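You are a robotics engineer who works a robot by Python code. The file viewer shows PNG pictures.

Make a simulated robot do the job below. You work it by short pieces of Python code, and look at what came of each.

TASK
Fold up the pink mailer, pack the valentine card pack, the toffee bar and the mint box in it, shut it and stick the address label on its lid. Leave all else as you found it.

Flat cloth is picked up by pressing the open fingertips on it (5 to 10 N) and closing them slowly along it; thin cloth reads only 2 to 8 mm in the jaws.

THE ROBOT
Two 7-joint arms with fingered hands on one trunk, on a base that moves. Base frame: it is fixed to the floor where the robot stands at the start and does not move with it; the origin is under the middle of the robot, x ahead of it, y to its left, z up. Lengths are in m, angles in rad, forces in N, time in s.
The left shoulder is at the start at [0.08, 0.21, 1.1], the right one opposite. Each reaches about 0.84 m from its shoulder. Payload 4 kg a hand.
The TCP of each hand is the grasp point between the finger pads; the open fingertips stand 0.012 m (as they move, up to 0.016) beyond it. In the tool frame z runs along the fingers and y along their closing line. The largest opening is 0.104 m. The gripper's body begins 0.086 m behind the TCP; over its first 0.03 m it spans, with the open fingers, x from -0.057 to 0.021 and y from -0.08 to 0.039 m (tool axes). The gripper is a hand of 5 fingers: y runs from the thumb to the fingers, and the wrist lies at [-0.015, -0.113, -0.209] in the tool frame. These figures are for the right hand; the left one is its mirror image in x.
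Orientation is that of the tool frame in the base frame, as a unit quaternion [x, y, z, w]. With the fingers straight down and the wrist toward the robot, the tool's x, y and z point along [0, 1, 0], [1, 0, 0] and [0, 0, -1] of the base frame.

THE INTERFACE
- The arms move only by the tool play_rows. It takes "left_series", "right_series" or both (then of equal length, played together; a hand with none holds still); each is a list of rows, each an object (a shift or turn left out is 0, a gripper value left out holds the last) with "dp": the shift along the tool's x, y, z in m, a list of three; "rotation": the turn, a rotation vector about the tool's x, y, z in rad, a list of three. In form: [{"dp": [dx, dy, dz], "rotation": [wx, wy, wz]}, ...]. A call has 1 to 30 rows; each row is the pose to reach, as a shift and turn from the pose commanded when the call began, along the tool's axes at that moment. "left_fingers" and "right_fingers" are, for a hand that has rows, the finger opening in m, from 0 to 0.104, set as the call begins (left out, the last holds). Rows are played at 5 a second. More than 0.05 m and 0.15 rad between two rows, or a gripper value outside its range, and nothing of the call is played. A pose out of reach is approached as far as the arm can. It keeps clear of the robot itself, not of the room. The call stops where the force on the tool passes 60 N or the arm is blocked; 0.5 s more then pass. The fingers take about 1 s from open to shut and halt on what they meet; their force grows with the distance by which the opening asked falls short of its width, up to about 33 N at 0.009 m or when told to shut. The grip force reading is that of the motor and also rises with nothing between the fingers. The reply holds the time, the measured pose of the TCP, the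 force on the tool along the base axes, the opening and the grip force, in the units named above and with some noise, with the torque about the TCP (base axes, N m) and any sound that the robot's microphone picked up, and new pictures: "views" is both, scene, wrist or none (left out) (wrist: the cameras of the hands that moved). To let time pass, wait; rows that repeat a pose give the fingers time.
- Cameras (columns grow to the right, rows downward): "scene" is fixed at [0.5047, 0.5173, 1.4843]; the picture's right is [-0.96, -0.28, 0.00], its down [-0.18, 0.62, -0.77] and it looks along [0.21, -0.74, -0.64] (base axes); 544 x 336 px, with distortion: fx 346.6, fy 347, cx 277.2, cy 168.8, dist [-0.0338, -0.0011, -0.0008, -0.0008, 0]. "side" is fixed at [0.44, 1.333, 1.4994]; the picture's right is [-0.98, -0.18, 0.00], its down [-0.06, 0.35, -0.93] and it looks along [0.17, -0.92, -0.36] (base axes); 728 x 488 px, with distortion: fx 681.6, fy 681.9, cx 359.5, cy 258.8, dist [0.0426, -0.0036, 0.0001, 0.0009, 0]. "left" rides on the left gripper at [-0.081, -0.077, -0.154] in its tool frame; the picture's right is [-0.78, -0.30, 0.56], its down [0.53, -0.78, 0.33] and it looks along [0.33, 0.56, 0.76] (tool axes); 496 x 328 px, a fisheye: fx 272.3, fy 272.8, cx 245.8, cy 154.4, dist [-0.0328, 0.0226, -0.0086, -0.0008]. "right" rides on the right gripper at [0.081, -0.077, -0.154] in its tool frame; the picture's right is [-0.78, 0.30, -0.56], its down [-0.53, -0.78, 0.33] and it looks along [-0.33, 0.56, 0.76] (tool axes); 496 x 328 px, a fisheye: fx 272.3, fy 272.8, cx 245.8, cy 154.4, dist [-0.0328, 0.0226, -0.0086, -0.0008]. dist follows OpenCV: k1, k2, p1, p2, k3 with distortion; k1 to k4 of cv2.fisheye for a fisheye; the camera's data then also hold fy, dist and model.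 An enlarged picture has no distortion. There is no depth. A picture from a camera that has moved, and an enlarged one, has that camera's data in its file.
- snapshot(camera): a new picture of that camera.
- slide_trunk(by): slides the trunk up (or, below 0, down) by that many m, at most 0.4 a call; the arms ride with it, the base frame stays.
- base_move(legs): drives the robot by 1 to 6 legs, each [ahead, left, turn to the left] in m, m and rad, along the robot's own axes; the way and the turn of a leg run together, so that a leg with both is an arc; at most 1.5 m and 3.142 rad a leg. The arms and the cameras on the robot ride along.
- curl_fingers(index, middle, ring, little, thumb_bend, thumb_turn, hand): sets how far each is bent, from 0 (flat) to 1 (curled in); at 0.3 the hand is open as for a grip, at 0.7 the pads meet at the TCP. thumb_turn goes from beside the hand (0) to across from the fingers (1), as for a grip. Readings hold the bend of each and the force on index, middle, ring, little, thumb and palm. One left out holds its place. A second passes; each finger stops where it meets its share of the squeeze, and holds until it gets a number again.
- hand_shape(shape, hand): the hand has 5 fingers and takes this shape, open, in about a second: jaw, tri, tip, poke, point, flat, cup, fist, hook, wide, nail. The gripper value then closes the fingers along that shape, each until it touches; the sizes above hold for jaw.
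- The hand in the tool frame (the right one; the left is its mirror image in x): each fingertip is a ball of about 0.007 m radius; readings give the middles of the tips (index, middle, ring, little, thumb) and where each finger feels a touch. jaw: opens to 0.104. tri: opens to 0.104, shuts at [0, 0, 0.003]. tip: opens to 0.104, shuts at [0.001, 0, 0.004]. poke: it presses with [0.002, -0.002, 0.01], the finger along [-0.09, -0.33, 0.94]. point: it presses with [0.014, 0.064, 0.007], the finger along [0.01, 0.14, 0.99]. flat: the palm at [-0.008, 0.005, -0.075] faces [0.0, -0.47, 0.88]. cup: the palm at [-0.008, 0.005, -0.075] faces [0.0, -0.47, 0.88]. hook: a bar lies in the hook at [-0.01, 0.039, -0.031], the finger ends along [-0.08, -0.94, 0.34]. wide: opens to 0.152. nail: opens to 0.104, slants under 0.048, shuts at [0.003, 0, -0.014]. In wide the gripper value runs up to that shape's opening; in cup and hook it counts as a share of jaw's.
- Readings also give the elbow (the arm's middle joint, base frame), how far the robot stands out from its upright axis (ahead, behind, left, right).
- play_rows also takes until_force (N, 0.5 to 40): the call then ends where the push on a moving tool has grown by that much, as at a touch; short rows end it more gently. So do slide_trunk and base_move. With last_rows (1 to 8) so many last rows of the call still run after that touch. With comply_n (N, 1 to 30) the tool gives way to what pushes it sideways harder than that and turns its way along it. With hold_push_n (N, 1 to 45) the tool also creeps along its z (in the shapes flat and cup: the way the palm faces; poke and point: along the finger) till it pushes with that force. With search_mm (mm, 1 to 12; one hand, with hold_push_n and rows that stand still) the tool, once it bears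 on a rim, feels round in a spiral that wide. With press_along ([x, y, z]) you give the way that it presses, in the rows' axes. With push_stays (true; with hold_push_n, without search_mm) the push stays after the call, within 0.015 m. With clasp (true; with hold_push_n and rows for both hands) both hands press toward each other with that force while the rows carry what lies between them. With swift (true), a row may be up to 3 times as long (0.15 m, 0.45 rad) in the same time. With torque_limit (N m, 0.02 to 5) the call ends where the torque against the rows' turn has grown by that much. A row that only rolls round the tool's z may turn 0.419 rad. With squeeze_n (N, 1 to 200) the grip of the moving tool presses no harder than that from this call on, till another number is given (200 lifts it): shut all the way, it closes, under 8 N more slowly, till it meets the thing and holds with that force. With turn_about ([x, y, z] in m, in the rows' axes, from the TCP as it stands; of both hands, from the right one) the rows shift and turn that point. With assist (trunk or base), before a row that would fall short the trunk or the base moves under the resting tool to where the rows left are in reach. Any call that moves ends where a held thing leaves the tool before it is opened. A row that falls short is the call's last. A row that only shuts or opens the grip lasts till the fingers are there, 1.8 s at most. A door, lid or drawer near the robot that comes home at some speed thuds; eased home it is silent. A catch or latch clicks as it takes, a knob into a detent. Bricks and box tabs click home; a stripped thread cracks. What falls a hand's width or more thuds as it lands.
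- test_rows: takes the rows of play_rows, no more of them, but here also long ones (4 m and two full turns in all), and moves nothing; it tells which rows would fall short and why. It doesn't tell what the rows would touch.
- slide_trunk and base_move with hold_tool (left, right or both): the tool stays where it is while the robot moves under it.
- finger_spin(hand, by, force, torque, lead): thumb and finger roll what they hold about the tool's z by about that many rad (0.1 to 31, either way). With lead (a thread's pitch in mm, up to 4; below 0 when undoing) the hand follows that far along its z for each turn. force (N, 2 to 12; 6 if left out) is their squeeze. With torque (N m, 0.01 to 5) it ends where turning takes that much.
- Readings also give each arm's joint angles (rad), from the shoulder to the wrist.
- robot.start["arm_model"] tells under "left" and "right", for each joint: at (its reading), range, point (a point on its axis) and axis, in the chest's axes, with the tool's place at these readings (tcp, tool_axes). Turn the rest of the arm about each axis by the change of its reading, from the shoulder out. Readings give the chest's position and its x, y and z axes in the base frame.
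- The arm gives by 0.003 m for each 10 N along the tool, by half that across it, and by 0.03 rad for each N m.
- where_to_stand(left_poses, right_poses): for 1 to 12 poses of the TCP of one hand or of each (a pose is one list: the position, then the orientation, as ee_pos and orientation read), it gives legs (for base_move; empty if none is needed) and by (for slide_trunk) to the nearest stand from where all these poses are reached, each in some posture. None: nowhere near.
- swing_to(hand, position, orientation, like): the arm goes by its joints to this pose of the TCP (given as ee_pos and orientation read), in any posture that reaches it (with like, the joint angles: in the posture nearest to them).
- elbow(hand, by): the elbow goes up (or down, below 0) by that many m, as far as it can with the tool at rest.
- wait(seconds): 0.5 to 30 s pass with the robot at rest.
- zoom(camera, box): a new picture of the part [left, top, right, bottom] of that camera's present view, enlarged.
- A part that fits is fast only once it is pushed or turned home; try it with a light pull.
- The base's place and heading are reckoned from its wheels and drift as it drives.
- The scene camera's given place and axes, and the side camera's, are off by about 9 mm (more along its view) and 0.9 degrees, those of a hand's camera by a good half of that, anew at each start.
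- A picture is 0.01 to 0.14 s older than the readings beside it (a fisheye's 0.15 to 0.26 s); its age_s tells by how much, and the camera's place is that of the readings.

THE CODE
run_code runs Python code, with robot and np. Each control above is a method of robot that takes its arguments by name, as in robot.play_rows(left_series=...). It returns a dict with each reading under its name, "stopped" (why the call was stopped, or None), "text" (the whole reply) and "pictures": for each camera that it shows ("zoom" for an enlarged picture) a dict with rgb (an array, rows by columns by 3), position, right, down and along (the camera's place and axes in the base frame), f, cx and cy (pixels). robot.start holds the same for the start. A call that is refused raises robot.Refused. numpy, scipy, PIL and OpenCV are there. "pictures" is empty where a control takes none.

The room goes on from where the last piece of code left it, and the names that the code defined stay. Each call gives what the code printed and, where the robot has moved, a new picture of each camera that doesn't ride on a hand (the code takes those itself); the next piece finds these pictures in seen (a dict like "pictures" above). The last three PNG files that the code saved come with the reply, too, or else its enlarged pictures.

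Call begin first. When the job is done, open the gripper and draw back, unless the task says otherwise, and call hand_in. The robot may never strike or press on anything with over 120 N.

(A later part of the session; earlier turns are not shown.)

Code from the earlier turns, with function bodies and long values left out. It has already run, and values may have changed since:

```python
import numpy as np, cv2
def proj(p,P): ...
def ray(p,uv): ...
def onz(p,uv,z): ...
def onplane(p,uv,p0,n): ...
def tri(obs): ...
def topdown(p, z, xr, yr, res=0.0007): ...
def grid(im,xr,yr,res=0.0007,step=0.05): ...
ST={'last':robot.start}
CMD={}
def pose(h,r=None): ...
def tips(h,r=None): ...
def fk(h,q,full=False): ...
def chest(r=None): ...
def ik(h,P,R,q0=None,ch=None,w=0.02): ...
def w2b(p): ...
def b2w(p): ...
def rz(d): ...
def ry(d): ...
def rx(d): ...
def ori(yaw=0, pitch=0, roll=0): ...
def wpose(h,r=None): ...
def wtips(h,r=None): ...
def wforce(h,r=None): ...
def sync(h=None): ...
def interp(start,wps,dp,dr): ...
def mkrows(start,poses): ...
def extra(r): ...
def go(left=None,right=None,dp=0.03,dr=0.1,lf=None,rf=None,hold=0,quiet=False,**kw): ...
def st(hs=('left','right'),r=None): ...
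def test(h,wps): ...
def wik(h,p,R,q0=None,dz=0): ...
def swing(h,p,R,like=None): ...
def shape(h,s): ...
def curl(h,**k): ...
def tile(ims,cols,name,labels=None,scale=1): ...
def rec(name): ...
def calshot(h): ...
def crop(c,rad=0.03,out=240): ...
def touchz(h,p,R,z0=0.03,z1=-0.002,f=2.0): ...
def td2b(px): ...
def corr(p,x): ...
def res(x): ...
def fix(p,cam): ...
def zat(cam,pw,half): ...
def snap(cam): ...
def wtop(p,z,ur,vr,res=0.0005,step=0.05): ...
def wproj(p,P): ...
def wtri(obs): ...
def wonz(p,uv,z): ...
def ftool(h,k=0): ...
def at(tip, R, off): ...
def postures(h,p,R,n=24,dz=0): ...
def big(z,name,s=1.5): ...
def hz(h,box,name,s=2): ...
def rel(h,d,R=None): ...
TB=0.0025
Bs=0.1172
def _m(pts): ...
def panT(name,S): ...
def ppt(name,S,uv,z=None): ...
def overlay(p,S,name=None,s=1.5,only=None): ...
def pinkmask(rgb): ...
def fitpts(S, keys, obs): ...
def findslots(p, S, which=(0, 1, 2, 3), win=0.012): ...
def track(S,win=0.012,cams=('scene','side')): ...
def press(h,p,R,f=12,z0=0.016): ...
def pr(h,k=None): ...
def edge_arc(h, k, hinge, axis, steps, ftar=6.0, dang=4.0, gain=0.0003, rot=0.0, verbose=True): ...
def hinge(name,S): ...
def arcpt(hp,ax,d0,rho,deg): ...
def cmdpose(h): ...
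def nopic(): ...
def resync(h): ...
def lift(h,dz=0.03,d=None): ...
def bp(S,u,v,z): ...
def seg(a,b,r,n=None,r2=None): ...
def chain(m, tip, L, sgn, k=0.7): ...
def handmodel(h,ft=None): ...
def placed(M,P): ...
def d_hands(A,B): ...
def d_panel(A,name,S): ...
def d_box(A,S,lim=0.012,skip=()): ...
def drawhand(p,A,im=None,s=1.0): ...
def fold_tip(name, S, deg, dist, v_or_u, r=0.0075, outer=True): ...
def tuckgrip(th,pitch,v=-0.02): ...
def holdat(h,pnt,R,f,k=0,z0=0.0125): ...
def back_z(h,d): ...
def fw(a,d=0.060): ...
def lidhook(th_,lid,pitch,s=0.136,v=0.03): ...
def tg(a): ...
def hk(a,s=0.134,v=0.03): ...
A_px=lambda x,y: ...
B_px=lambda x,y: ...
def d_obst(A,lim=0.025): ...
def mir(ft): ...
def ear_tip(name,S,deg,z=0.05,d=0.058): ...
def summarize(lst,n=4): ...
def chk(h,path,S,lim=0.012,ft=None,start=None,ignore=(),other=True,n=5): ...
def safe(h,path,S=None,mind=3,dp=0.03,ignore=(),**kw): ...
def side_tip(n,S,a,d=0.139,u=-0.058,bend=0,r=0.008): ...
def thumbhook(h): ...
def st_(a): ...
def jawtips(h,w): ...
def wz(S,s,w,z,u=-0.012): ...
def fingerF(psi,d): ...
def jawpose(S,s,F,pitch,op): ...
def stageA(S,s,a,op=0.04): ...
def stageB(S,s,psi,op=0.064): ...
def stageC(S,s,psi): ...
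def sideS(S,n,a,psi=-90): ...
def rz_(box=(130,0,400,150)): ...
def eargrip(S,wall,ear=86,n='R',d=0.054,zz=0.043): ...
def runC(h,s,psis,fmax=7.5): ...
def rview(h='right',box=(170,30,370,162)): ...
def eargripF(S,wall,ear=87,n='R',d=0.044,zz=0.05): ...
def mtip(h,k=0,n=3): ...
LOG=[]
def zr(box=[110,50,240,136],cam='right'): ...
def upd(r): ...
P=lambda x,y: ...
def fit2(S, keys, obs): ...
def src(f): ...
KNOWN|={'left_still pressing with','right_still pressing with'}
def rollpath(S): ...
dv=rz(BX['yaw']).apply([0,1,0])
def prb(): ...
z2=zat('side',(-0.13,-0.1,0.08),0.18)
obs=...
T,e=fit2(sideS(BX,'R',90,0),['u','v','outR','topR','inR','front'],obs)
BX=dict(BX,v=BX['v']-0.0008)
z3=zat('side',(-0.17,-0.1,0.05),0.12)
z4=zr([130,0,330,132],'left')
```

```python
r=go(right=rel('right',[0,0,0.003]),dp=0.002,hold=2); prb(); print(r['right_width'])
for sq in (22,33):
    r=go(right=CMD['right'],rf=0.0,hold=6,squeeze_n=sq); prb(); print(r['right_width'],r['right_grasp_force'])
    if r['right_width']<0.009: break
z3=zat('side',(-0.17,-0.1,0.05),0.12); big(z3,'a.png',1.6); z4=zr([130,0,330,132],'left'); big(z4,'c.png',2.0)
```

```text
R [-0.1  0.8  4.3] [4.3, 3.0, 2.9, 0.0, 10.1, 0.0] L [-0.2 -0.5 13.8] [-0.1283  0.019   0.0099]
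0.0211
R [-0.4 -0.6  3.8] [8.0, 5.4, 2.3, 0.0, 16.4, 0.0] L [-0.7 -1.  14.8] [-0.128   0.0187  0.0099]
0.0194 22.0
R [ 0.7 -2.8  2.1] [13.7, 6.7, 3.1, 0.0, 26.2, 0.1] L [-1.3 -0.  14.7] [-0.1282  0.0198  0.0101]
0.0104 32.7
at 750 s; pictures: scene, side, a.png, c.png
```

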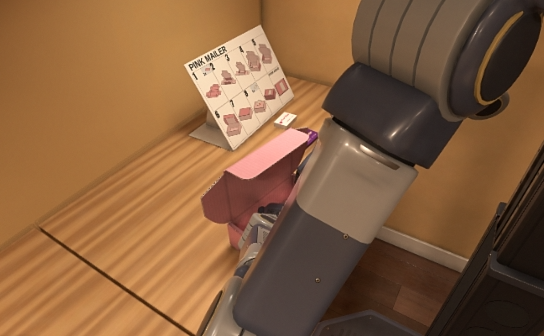

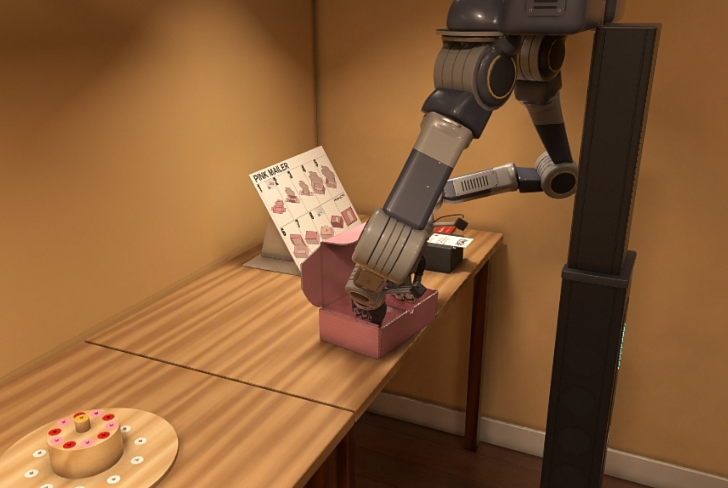

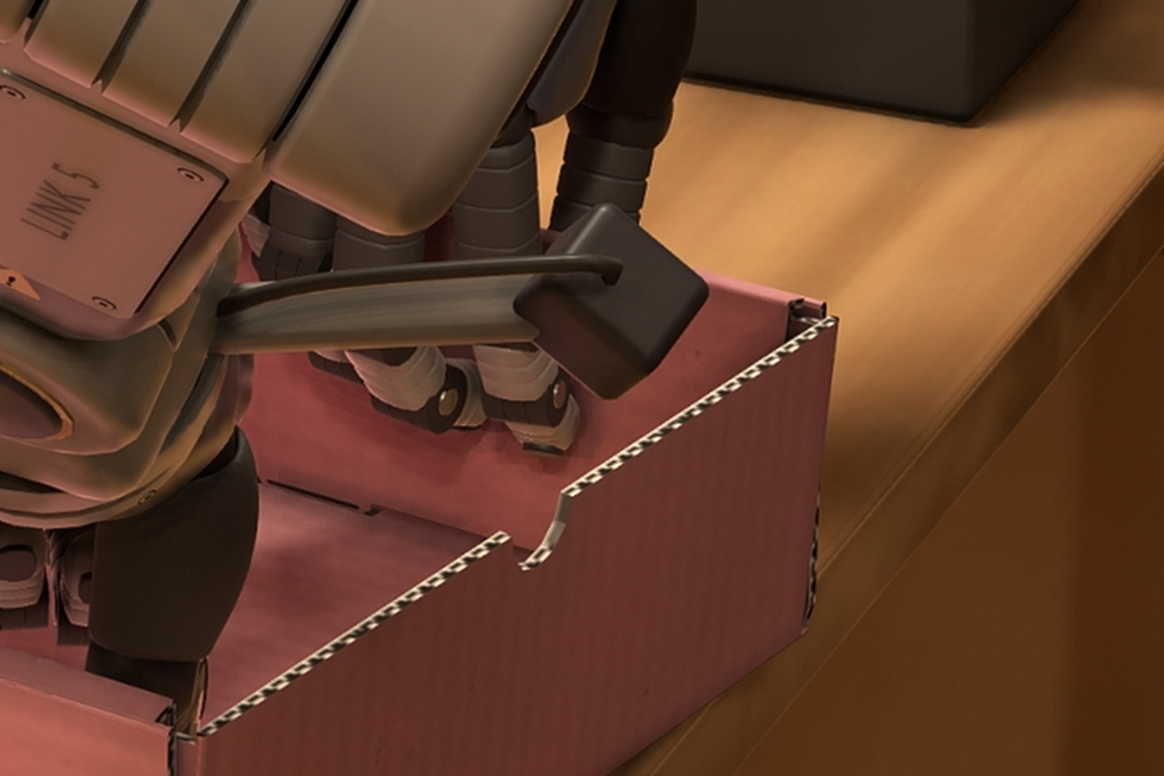

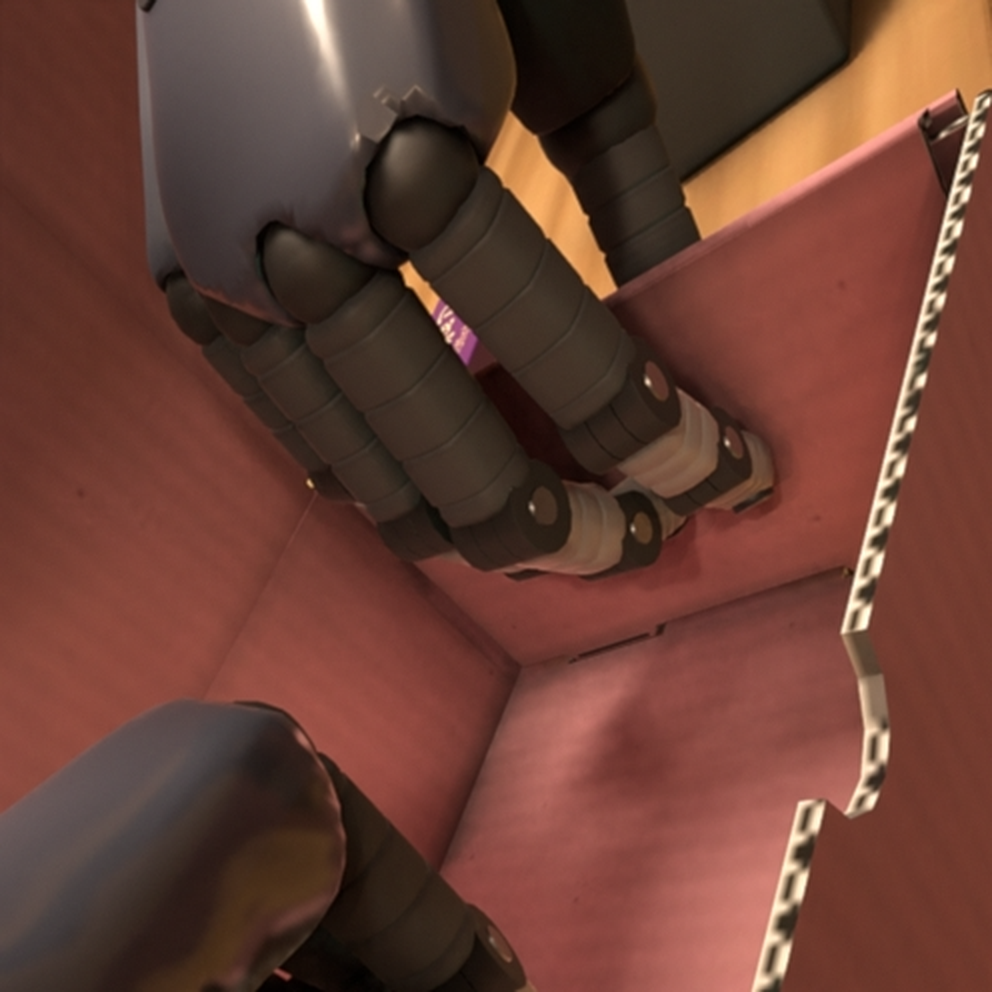

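```python
for k in range(4):
    r=go(right=rel('right',-dv*0.0012+[0,0,0.0007]),dp=0.002,hold=4); prb(); print(r['right_width'],r['right_grasp_force'])
    if r['right_width']<0.0055 or r['stopped']: break
z3=zat('side',(-0.17,-0.1,0.05),0.12); big(z3,'a.png',1.6); z4=zr([130,0,330,132],'left'); big(z4,'c.png',2.0)
```

```text
R [ 2.3 -1.2  1.2] [14.6, 6.7, 3.2, 0.0, 25.7, 0.1] L [-1.4 -1.  15.1] [-0.1282  0.0198  0.0101]
0.0106 33.1
R [ 4.   2.5 -0.1] [17.4, 6.8, 3.5, 0.0, 25.0, 0.1] L [-1.5 -1.3 14.6] [-0.1283  0.0197  0.0101]
0.0105 32.7
R [-0.4  3.  -0.1] [14.6, 8.7, 4.2, 0.1, 23.9, 0.1] L [-1.2 -1.4 14.2] [-0.1287  0.0198  0.0101]
0.0111 33.0
R [1.1 4.3 0.4] [16.2, 8.9, 3.5, 1.9, 26.5, 0.0] L [-1.9 -1.4 11.9] [-0.129   0.0202  0.0104]
0.0083 32.7
at 755 s; pictures: scene, side, a.png, c.png
```

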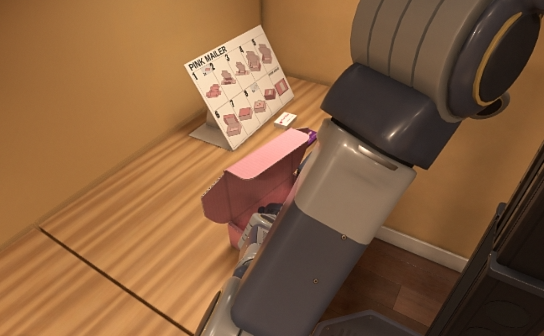

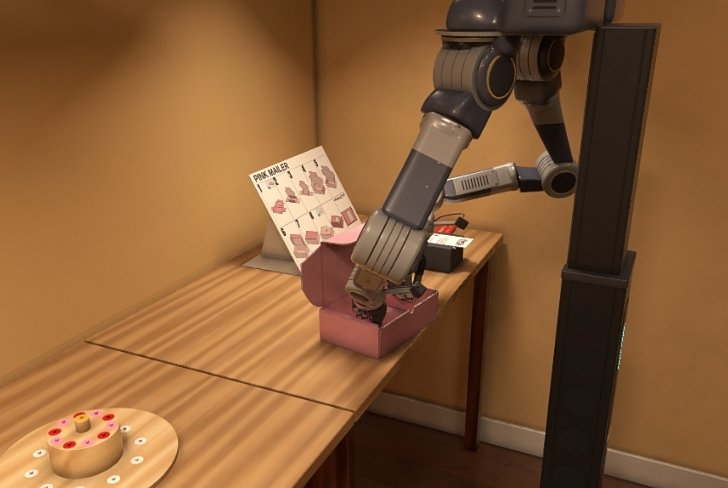

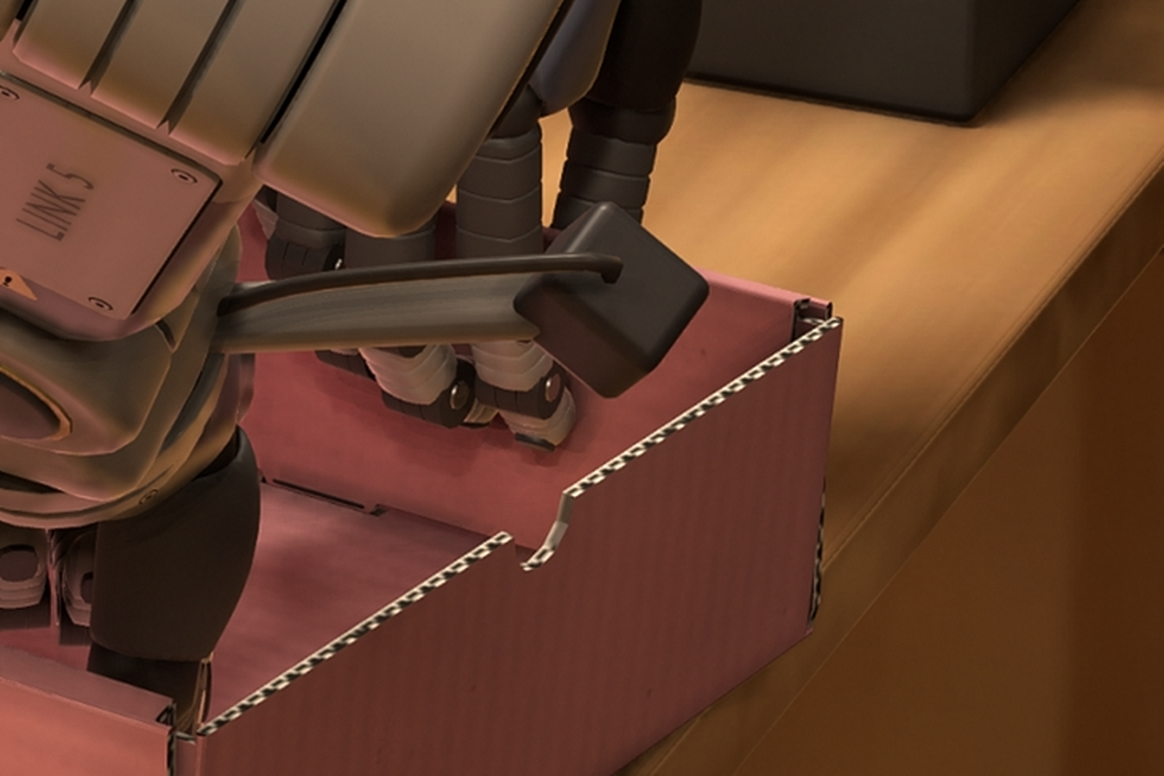

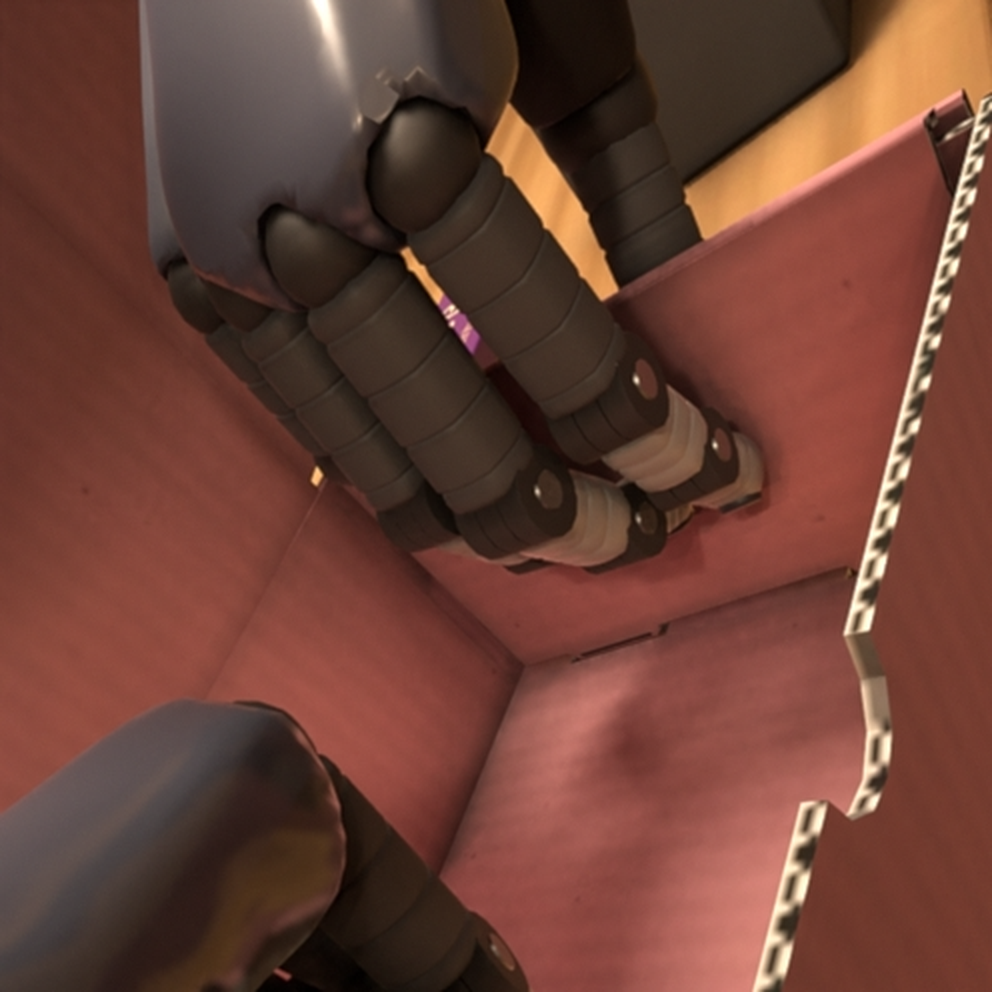

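```python
s=1.6
obs=[(z3,P(843,319),'front',(-.149,-.115),0),(z3,P(203,737),'front',(-.149,.115),0),(z3,P(171,716),'outL',(-.078,.1905),0),(z3,P(832,303),'outR',(-.078,-.1905),0),(z3,P(812,632),'outR',(-.078,-Bs),0)]
T,e=fit2(dict(BX,outR=90,topR=80,inR=95),['u','v','yaw','outR','front'],obs); print(T,e)
overlay(z3,T,'a.png',1.6,only=['base','outR','inR','front'])
z5=zat('side',bp(T,0.03,-0.11,0.005),0.04); overlay(z5,T,'b.png',1.6,only=['base','inR'])
st('right')
```

```text
{'u': -0.1194, 'v': -0.0091, 'yaw': -10.7482, 'tuck': 80, 'back': 89, 'front': 85.0441, 'lid': 1, 'earFL': 90, 'earBL': 90, 'earFR': 87, 'earBR': 90, 'outL': 90.3515, 'topL': 75, 'inL': 104, 'outR': 89.4586, 'topR': 80, 'inR': 95} [ 0.3 -0.5 -0.  -0.2 -0.7  2.4 -0.4 -0.7  0.8 -1.2]
right t 755.3 p [-0.1523 -0.1221  0.0416] err [ 0.4  1.9 -2. ] rerr [ 0.004 -0.002  0.007] F [1.1 4.3 0.4] w 0.0083 ff [16.2, 8.9, 3.5, 1.9, 26.5, 0.0] q [-1.236, -0.403, 0.791, 1.604, 0.803, -1.054, -1.166]
    right_touch [[0.0059, 0.0058, 0.003], [-0.0111, 0.0057, 0.0035], [-0.0274, 0.0061, -0.0011], [-0.0423, 0.0051, -0.0127], [0.0013, -0.003, 0.0015]]
at 755 s; pictures: a.png, b.png
```

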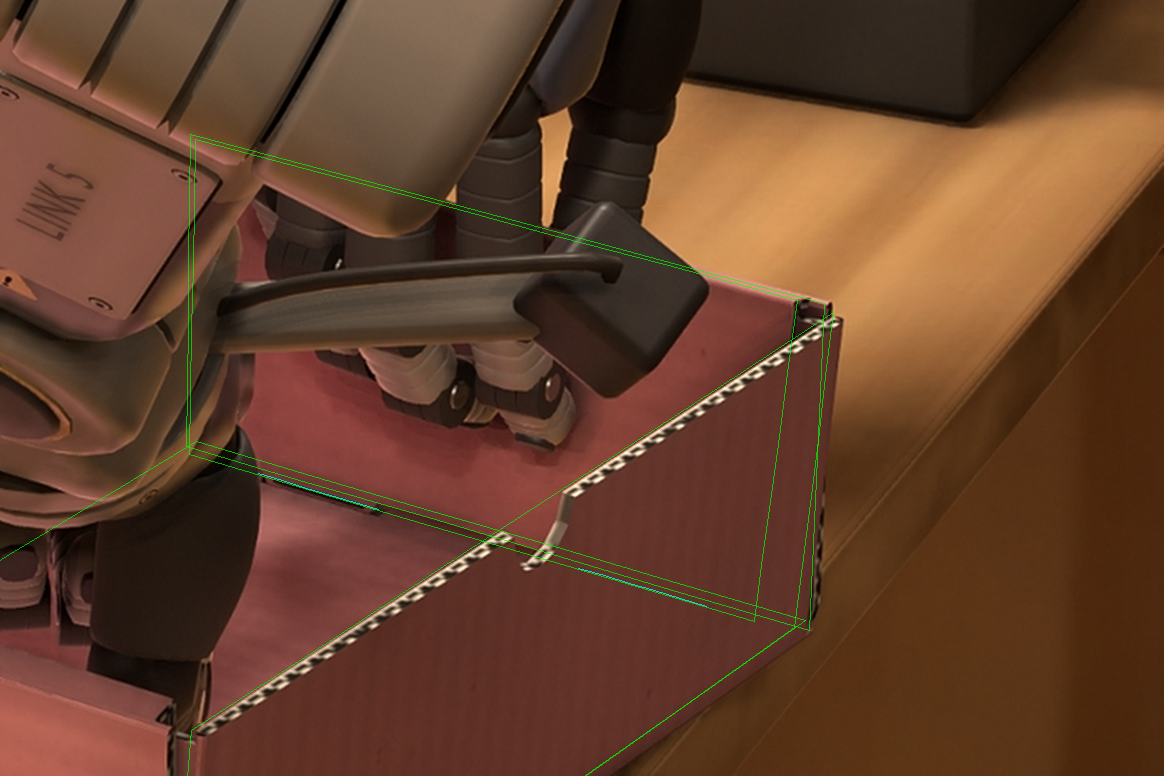

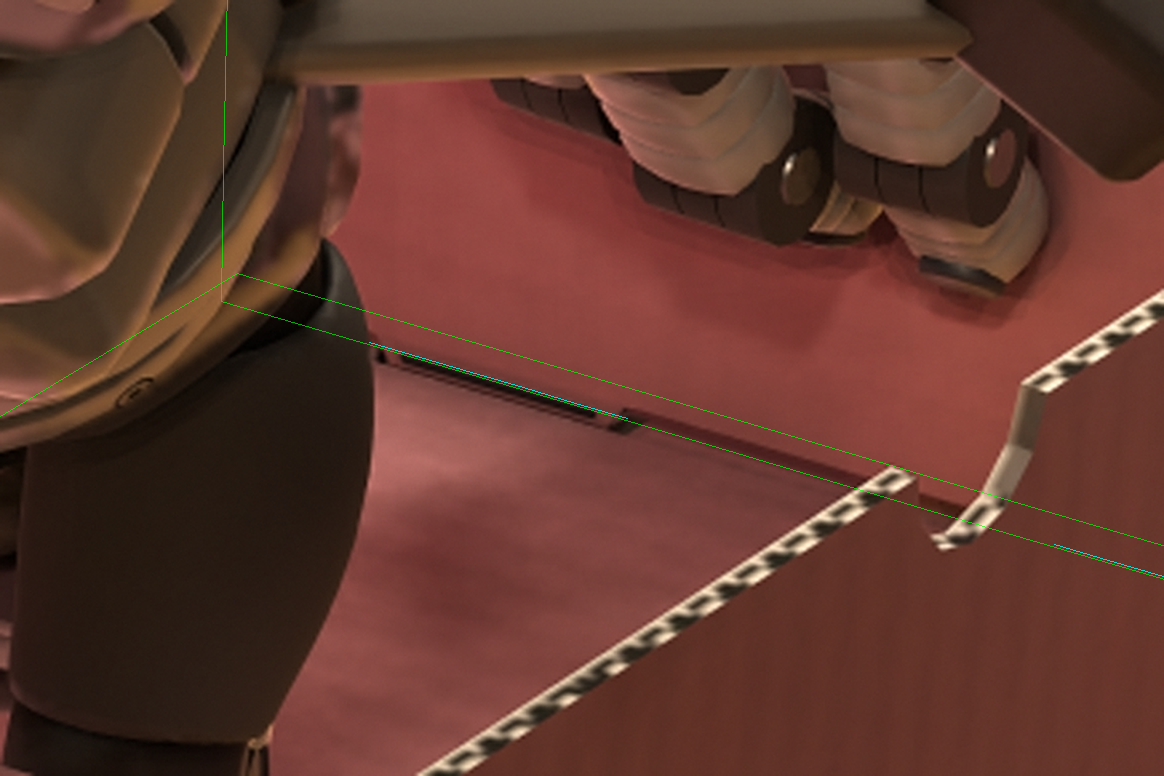

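```python
r=go(right=rel('right',dv*0.0015),dp=0.002,hold=2); prb()
for k in range(5):
    r=go(right=rel('right',[0,0,-0.002]),dp=0.001,hold=2); prb(); print(r['right_width'],wpose('right')[0])
    if wforce('right')[2]>14 or r['stopped']: break
z5=zat('side',bp(T,0.03,-0.11,0.005),0.04); big(z5,'b.png',1.6); z3=zat('side',(-0.17,-0.1,0.05),0.12); big(z3,'a.png',1.6)
```

```text
R [ 1.1  2.9 -0.5] [16.2, 8.9, 3.1, 1.7, 27.1, 0.0] L [-2.4  0.5 13.4] [-0.1275  0.0197  0.0105]
R [-0.   2.4  2.9] [16.7, 9.2, 3.3, 1.6, 28.3, 0.1] L [-1.9  0.9 14.8] [-0.1274  0.0196  0.0104]
0.0084 [-0.1527 -0.1221  0.0412]
R [0.2 1.9 5.5] [16.8, 9.4, 3.2, 1.7, 29.1, 0.0] L [-2.2  0.1 13. ] [-0.1263  0.0174  0.0098]
0.0084 [-0.1518 -0.1223  0.0419]
R [-0.4  2.1  9.3] [16.1, 9.0, 4.2, 1.5, 29.7, 0.0] L [ 0.1 -1.  14.1] [-0.1268  0.02    0.0096]
0.0089 [-0.1517 -0.122   0.0417]
R [-3.7 -0.1 15.3] [18.3, 9.7, 4.6, 1.2, 31.0, 0.0] L [-0.1 -0.1 13.6] [-0.127   0.0204  0.0098]
0.0088 [-0.1526 -0.1195  0.0424]
at 761 s; pictures: scene, side, b.png, a.png
```

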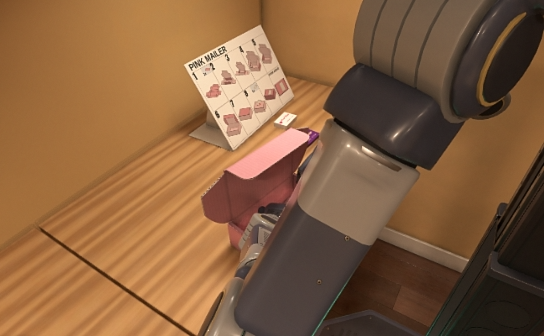

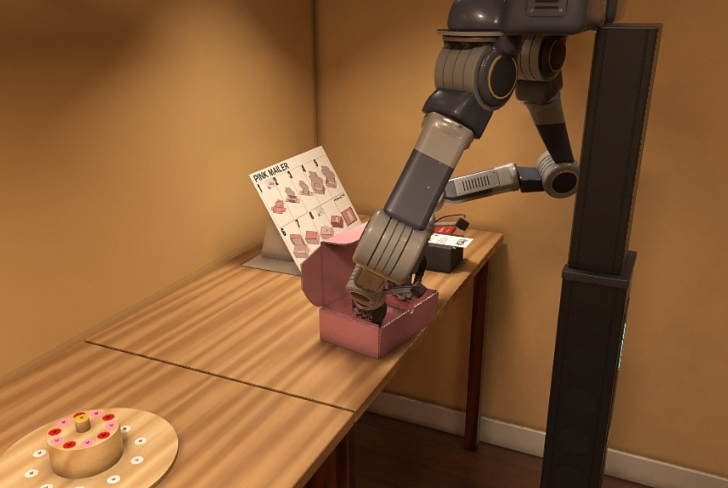

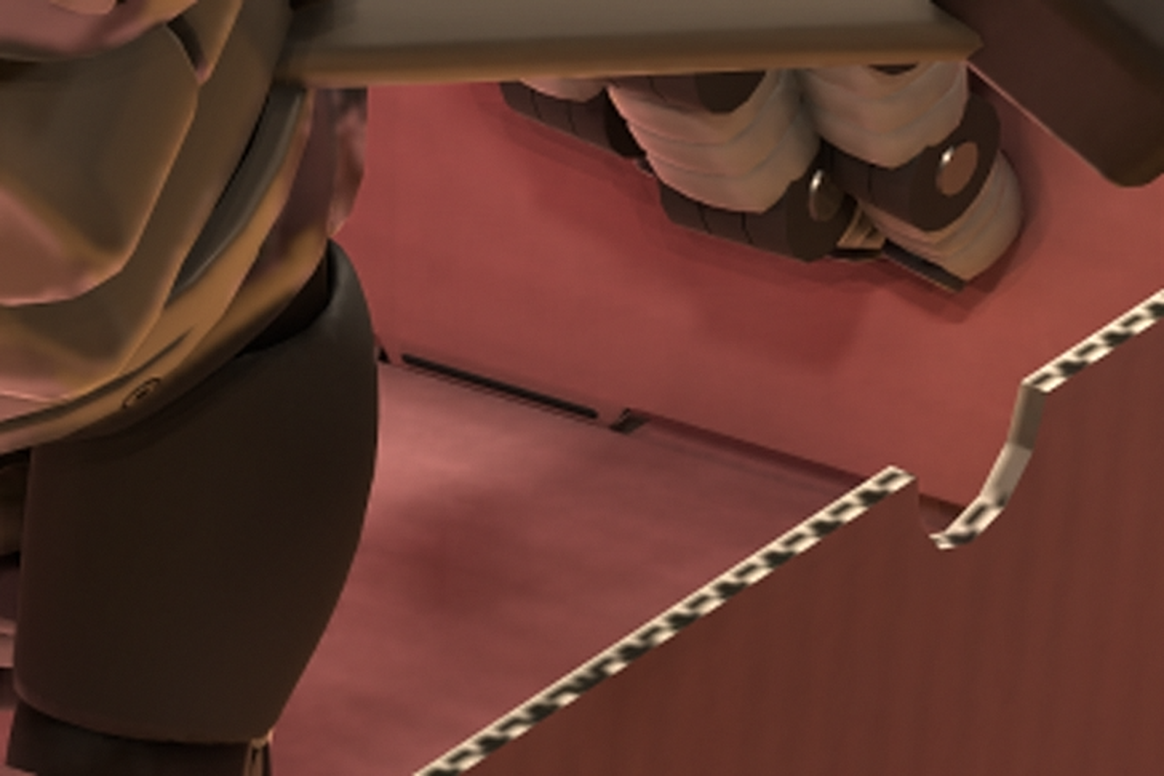

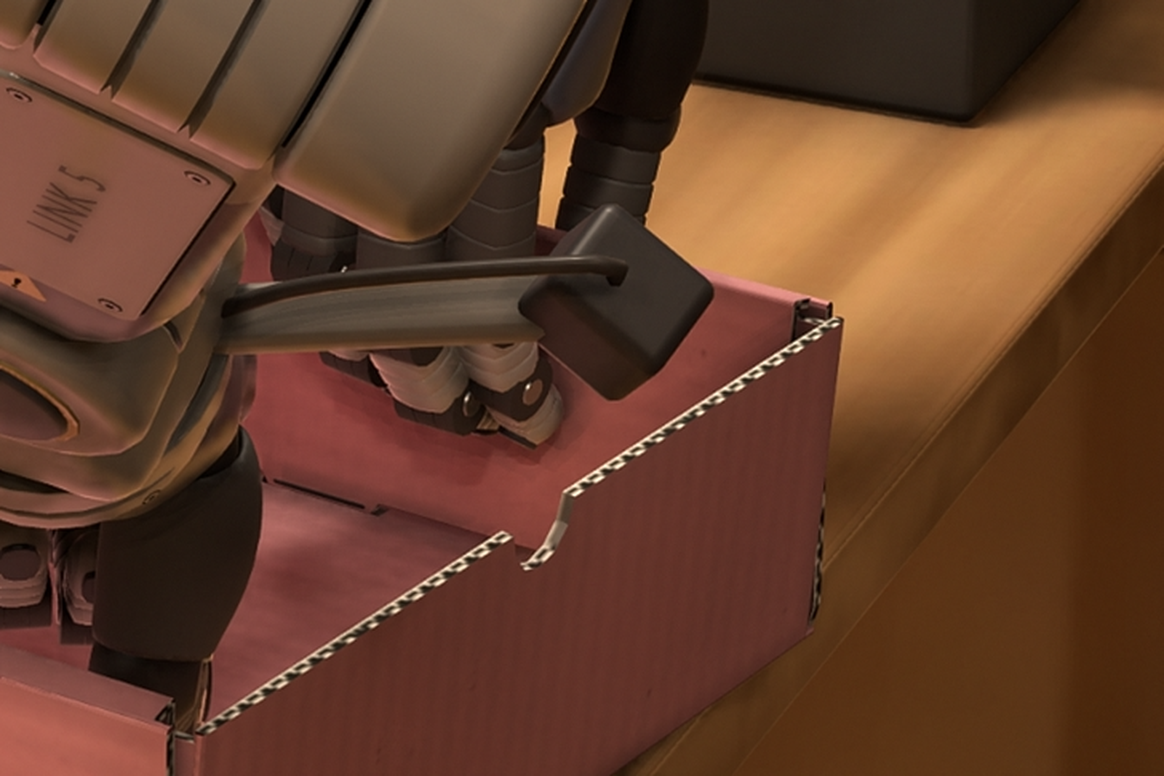

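```python
r=go(right=rel('right',[0,0,0.006]),dp=0.002,hold=2); prb()
BX=dict(T,topR=78,inR=100)
za=zat('left',bp(BX,0.04,-0.11,0.004),0.035); big(za,'a.png',2.2)
zb=zat('left',bp(BX,-0.03,-0.11,0.004),0.035); big(zb,'b.png',2.2)
print(za['position'],np.linalg.norm(b2w(za['position'])-bp(BX,0.04,-0.11,0.004)))
```

```text
R [-1.2  5.  -0.4] [16.4, 9.1, 5.0, 1.2, 26.7, 0.0] L [-1.  -1.1 13.7] [-0.1268  0.0196  0.0098]
[0.5566 0.077  0.9455] 0.2838029881625975
at 762 s; pictures: scene, side, a.png, b.png
```

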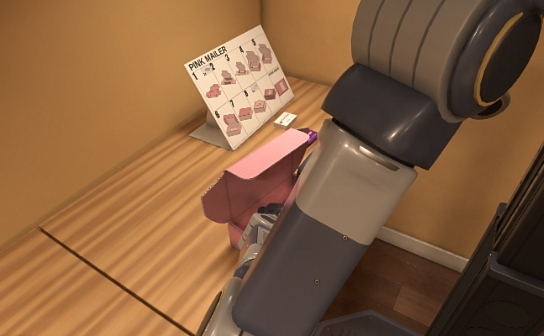

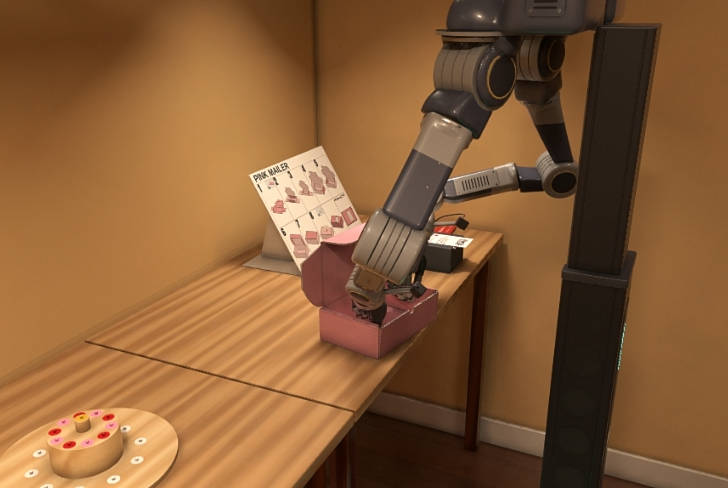

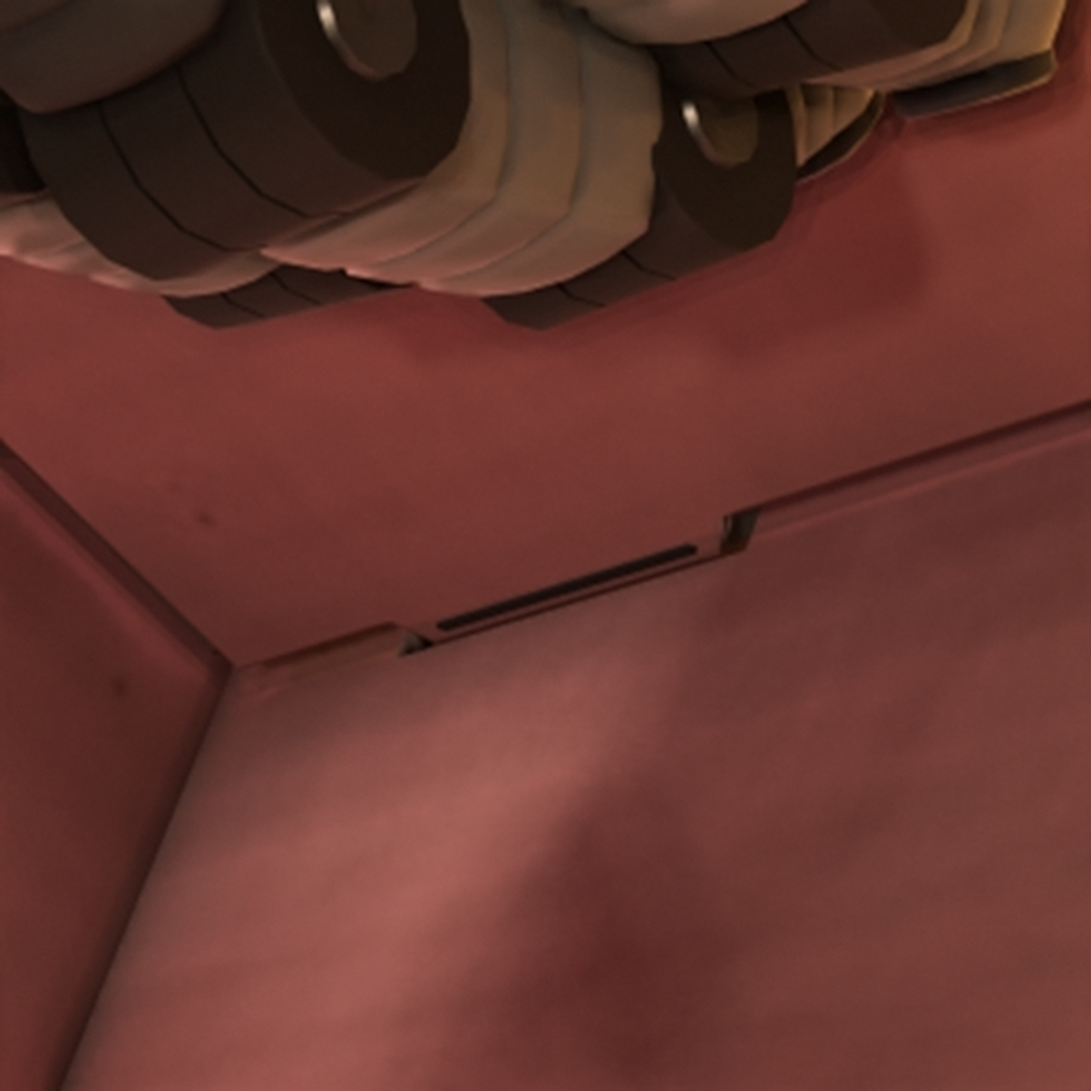

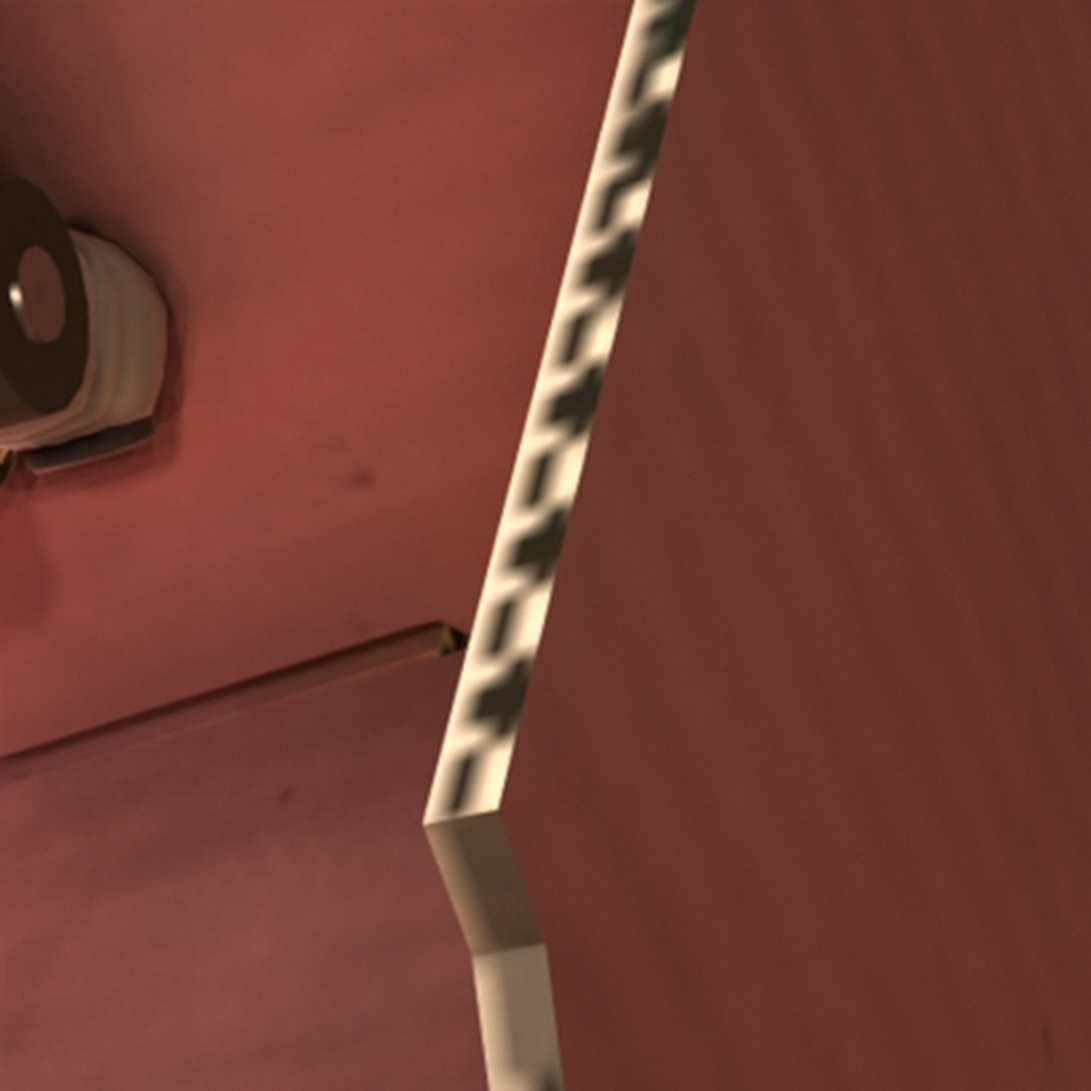

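```python
print([l for t in LOG for l in t.split('\n') if 'click' in l or 'sound' in l or 'heard' in l])
r=go(right=rel('right',dv*0.002),dp=0.002,hold=1); prb()
T_=np.array([t for t in ST['last']['right_touch'] if t is not None]); pR,RR=wpose('right'); print(T_,pR)
inner=pR+RR.apply(T_[:3].mean(0)); outer=pR+RR.apply(T_[-1])
tob=lambda p:rz(BX['yaw']).inv().apply(np.array(p)-[BX['u'],BX['v'],0])
print('inner face',tob(inner),'outer',tob(outer))
r=go(right=CMD['right'],rf=0.012,hold=4,squeeze_n=200); prb()
za=zat('left',bp(BX,0.04,-0.11,0.004),0.035)
r=go(right=CMD['right'],rf=0.03,hold=4); prb()
zb=zat('left',bp(BX,0.04,-0.11,0.004),0.035); tile([za['rgb'],zb['rgb']],2,'a.png',scale=1.5)
z3=zat('side',(-0.17,-0.1,0.05),0.12); overlay(z3,BX,'b.png',1.6,only=['base','outR','topR','inR','front'])
```

```text
[]
R [-3.  -0.2  1.1] [16.8, 6.5, 4.5, 0.6, 28.5, 0.0] L [-2.2 -0.4 15.2] [-0.1262  0.0202  0.0089]
[[ 0.0099  0.005   0.0029]
 [-0.0099  0.0052  0.003 ]
 [-0.028   0.005  -0.0002]
 [-0.0427  0.0035 -0.0124]
 [ 0.0008 -0.0059  0.0019]] [-0.1516 -0.1206  0.0421]
inner face [-0.0015 -0.1108  0.0397] outer [-0.0117 -0.1216  0.0408]
R [-0.3  0.7  0.4] [0.0, 0.0, 0.6, 0.0, 0.8, 0.0] L [-1.6  0.1 14.5] [-0.1264  0.0197  0.01  ]
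  ** keys: {'heard': 'click, click'}
  > heard: click, click
R [-0.8  0.6 -0.1] [0.1, 0.0, 0.1, 0.1, 0.1, 0.0] L [-1.5  0.3 14.5] [-0.1273  0.0199  0.0091]
at 766 s; pictures: scene, side, a.png, b.png
```

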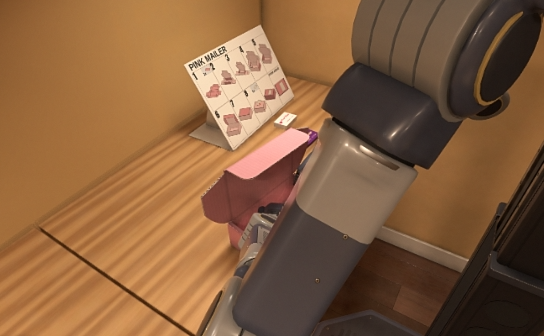

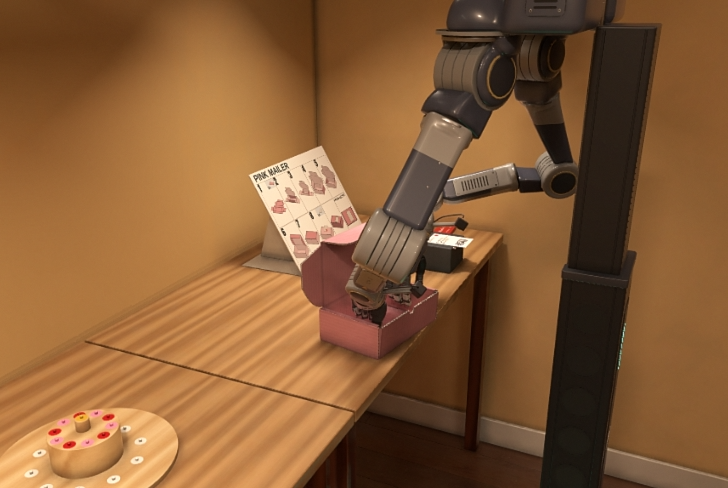

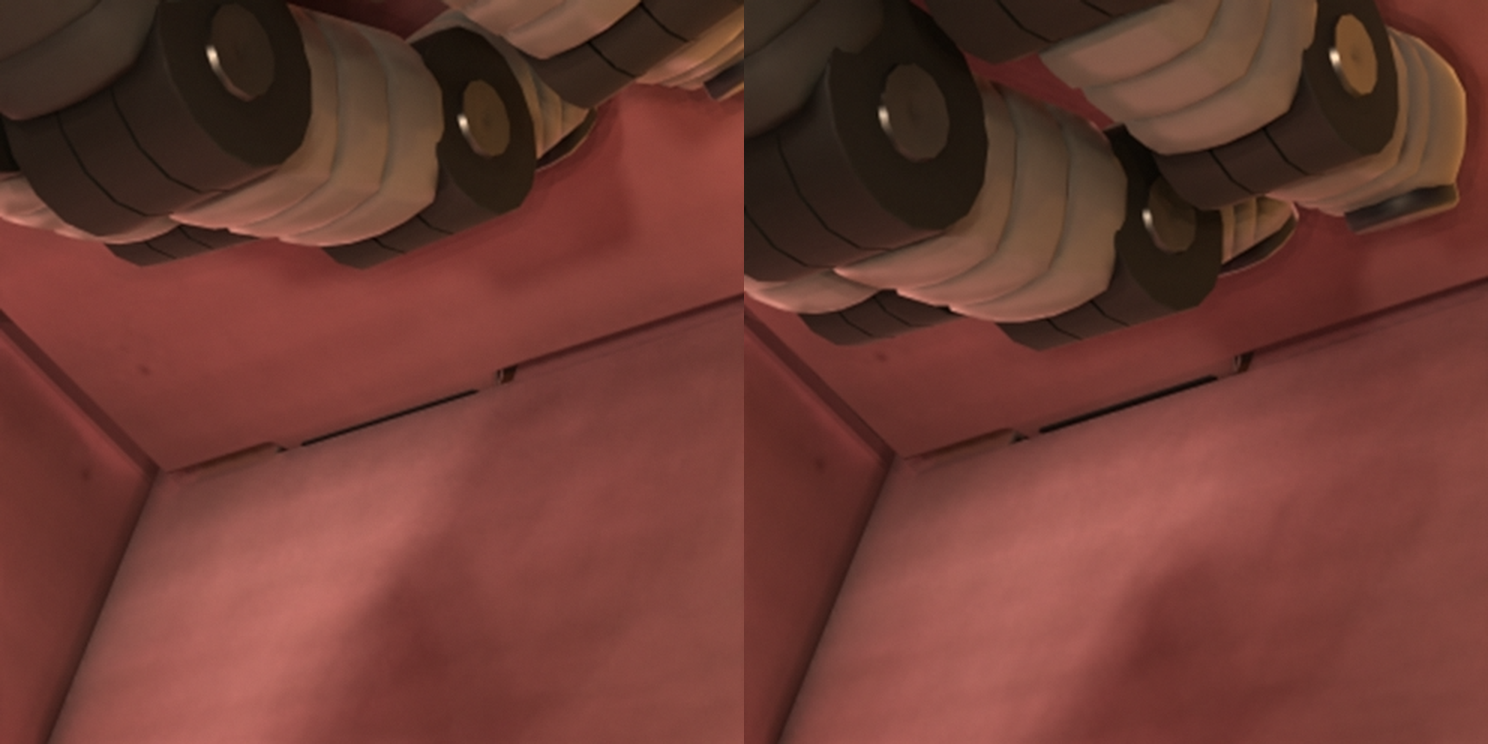

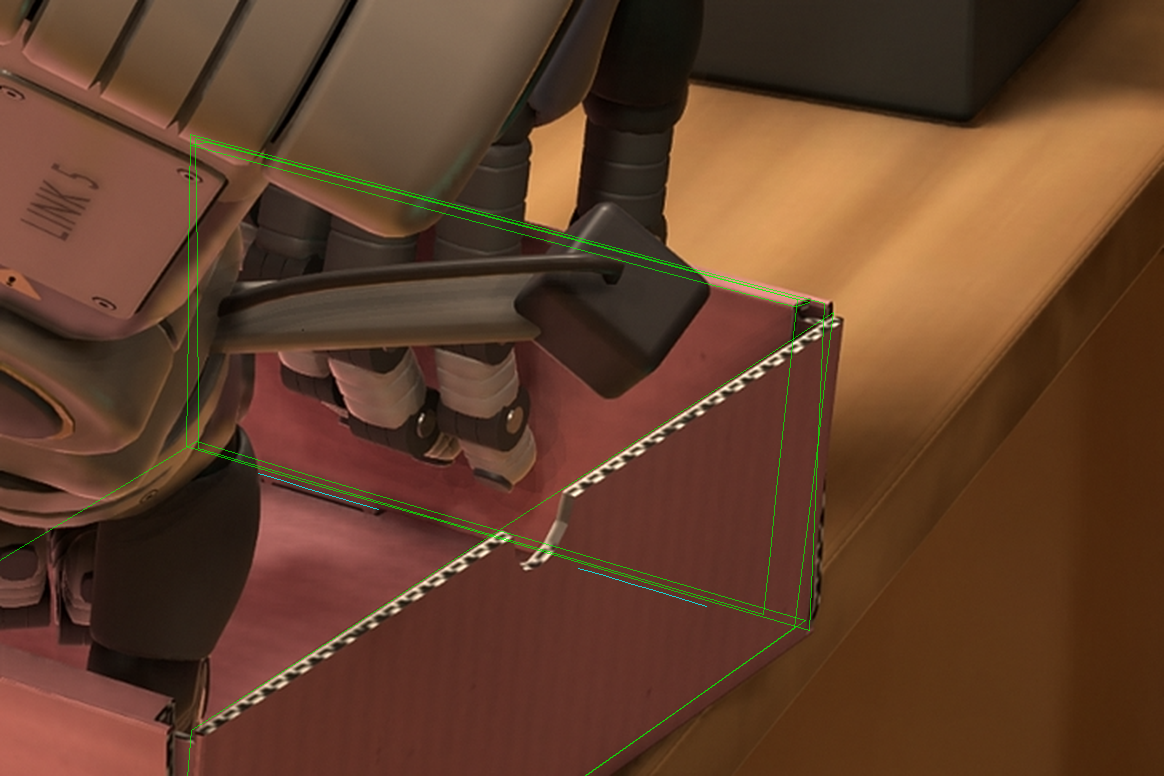

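```python
KNOWN.discard('heard')
RW=ori(BX['yaw']+90,0)
# wall centre line from the touch points
pw=bp(BX,-0.008,-0.1145,0.0)
go(right=[(pw+[0,0,0.06],RW),(pw+[0,0,0.100],RW)],dp=0.012)
go(right=CMD['right'],rf=0.0,hold=5,squeeze_n=10); print(ST['last']['right_fingertips']); 
print([np.round(tob(t),4) for t in wtips('right')])
z3=zat('left',bp(BX,-0.0,-0.114,0.08),0.06); big(z3,'a.png',2)
```

```text
[[0.0055, 0.0045, 0.0037], [-0.0105, 0.0008, 0.0028], [-0.0282, 0.0037, 0.0013], [-0.042, 0.0056, -0.0119], [0.0003, -0.0044, 0.0021]]
[array([-0.0133, -0.1104,  0.0961]), array([ 0.0027, -0.1141,  0.097 ]), array([ 0.0204, -0.1113,  0.0984]), array([ 0.0342, -0.1094,  0.1116]), array([-0.0081, -0.1193,  0.0977])]
at 771 s; pictures: scene, side, a.png
```

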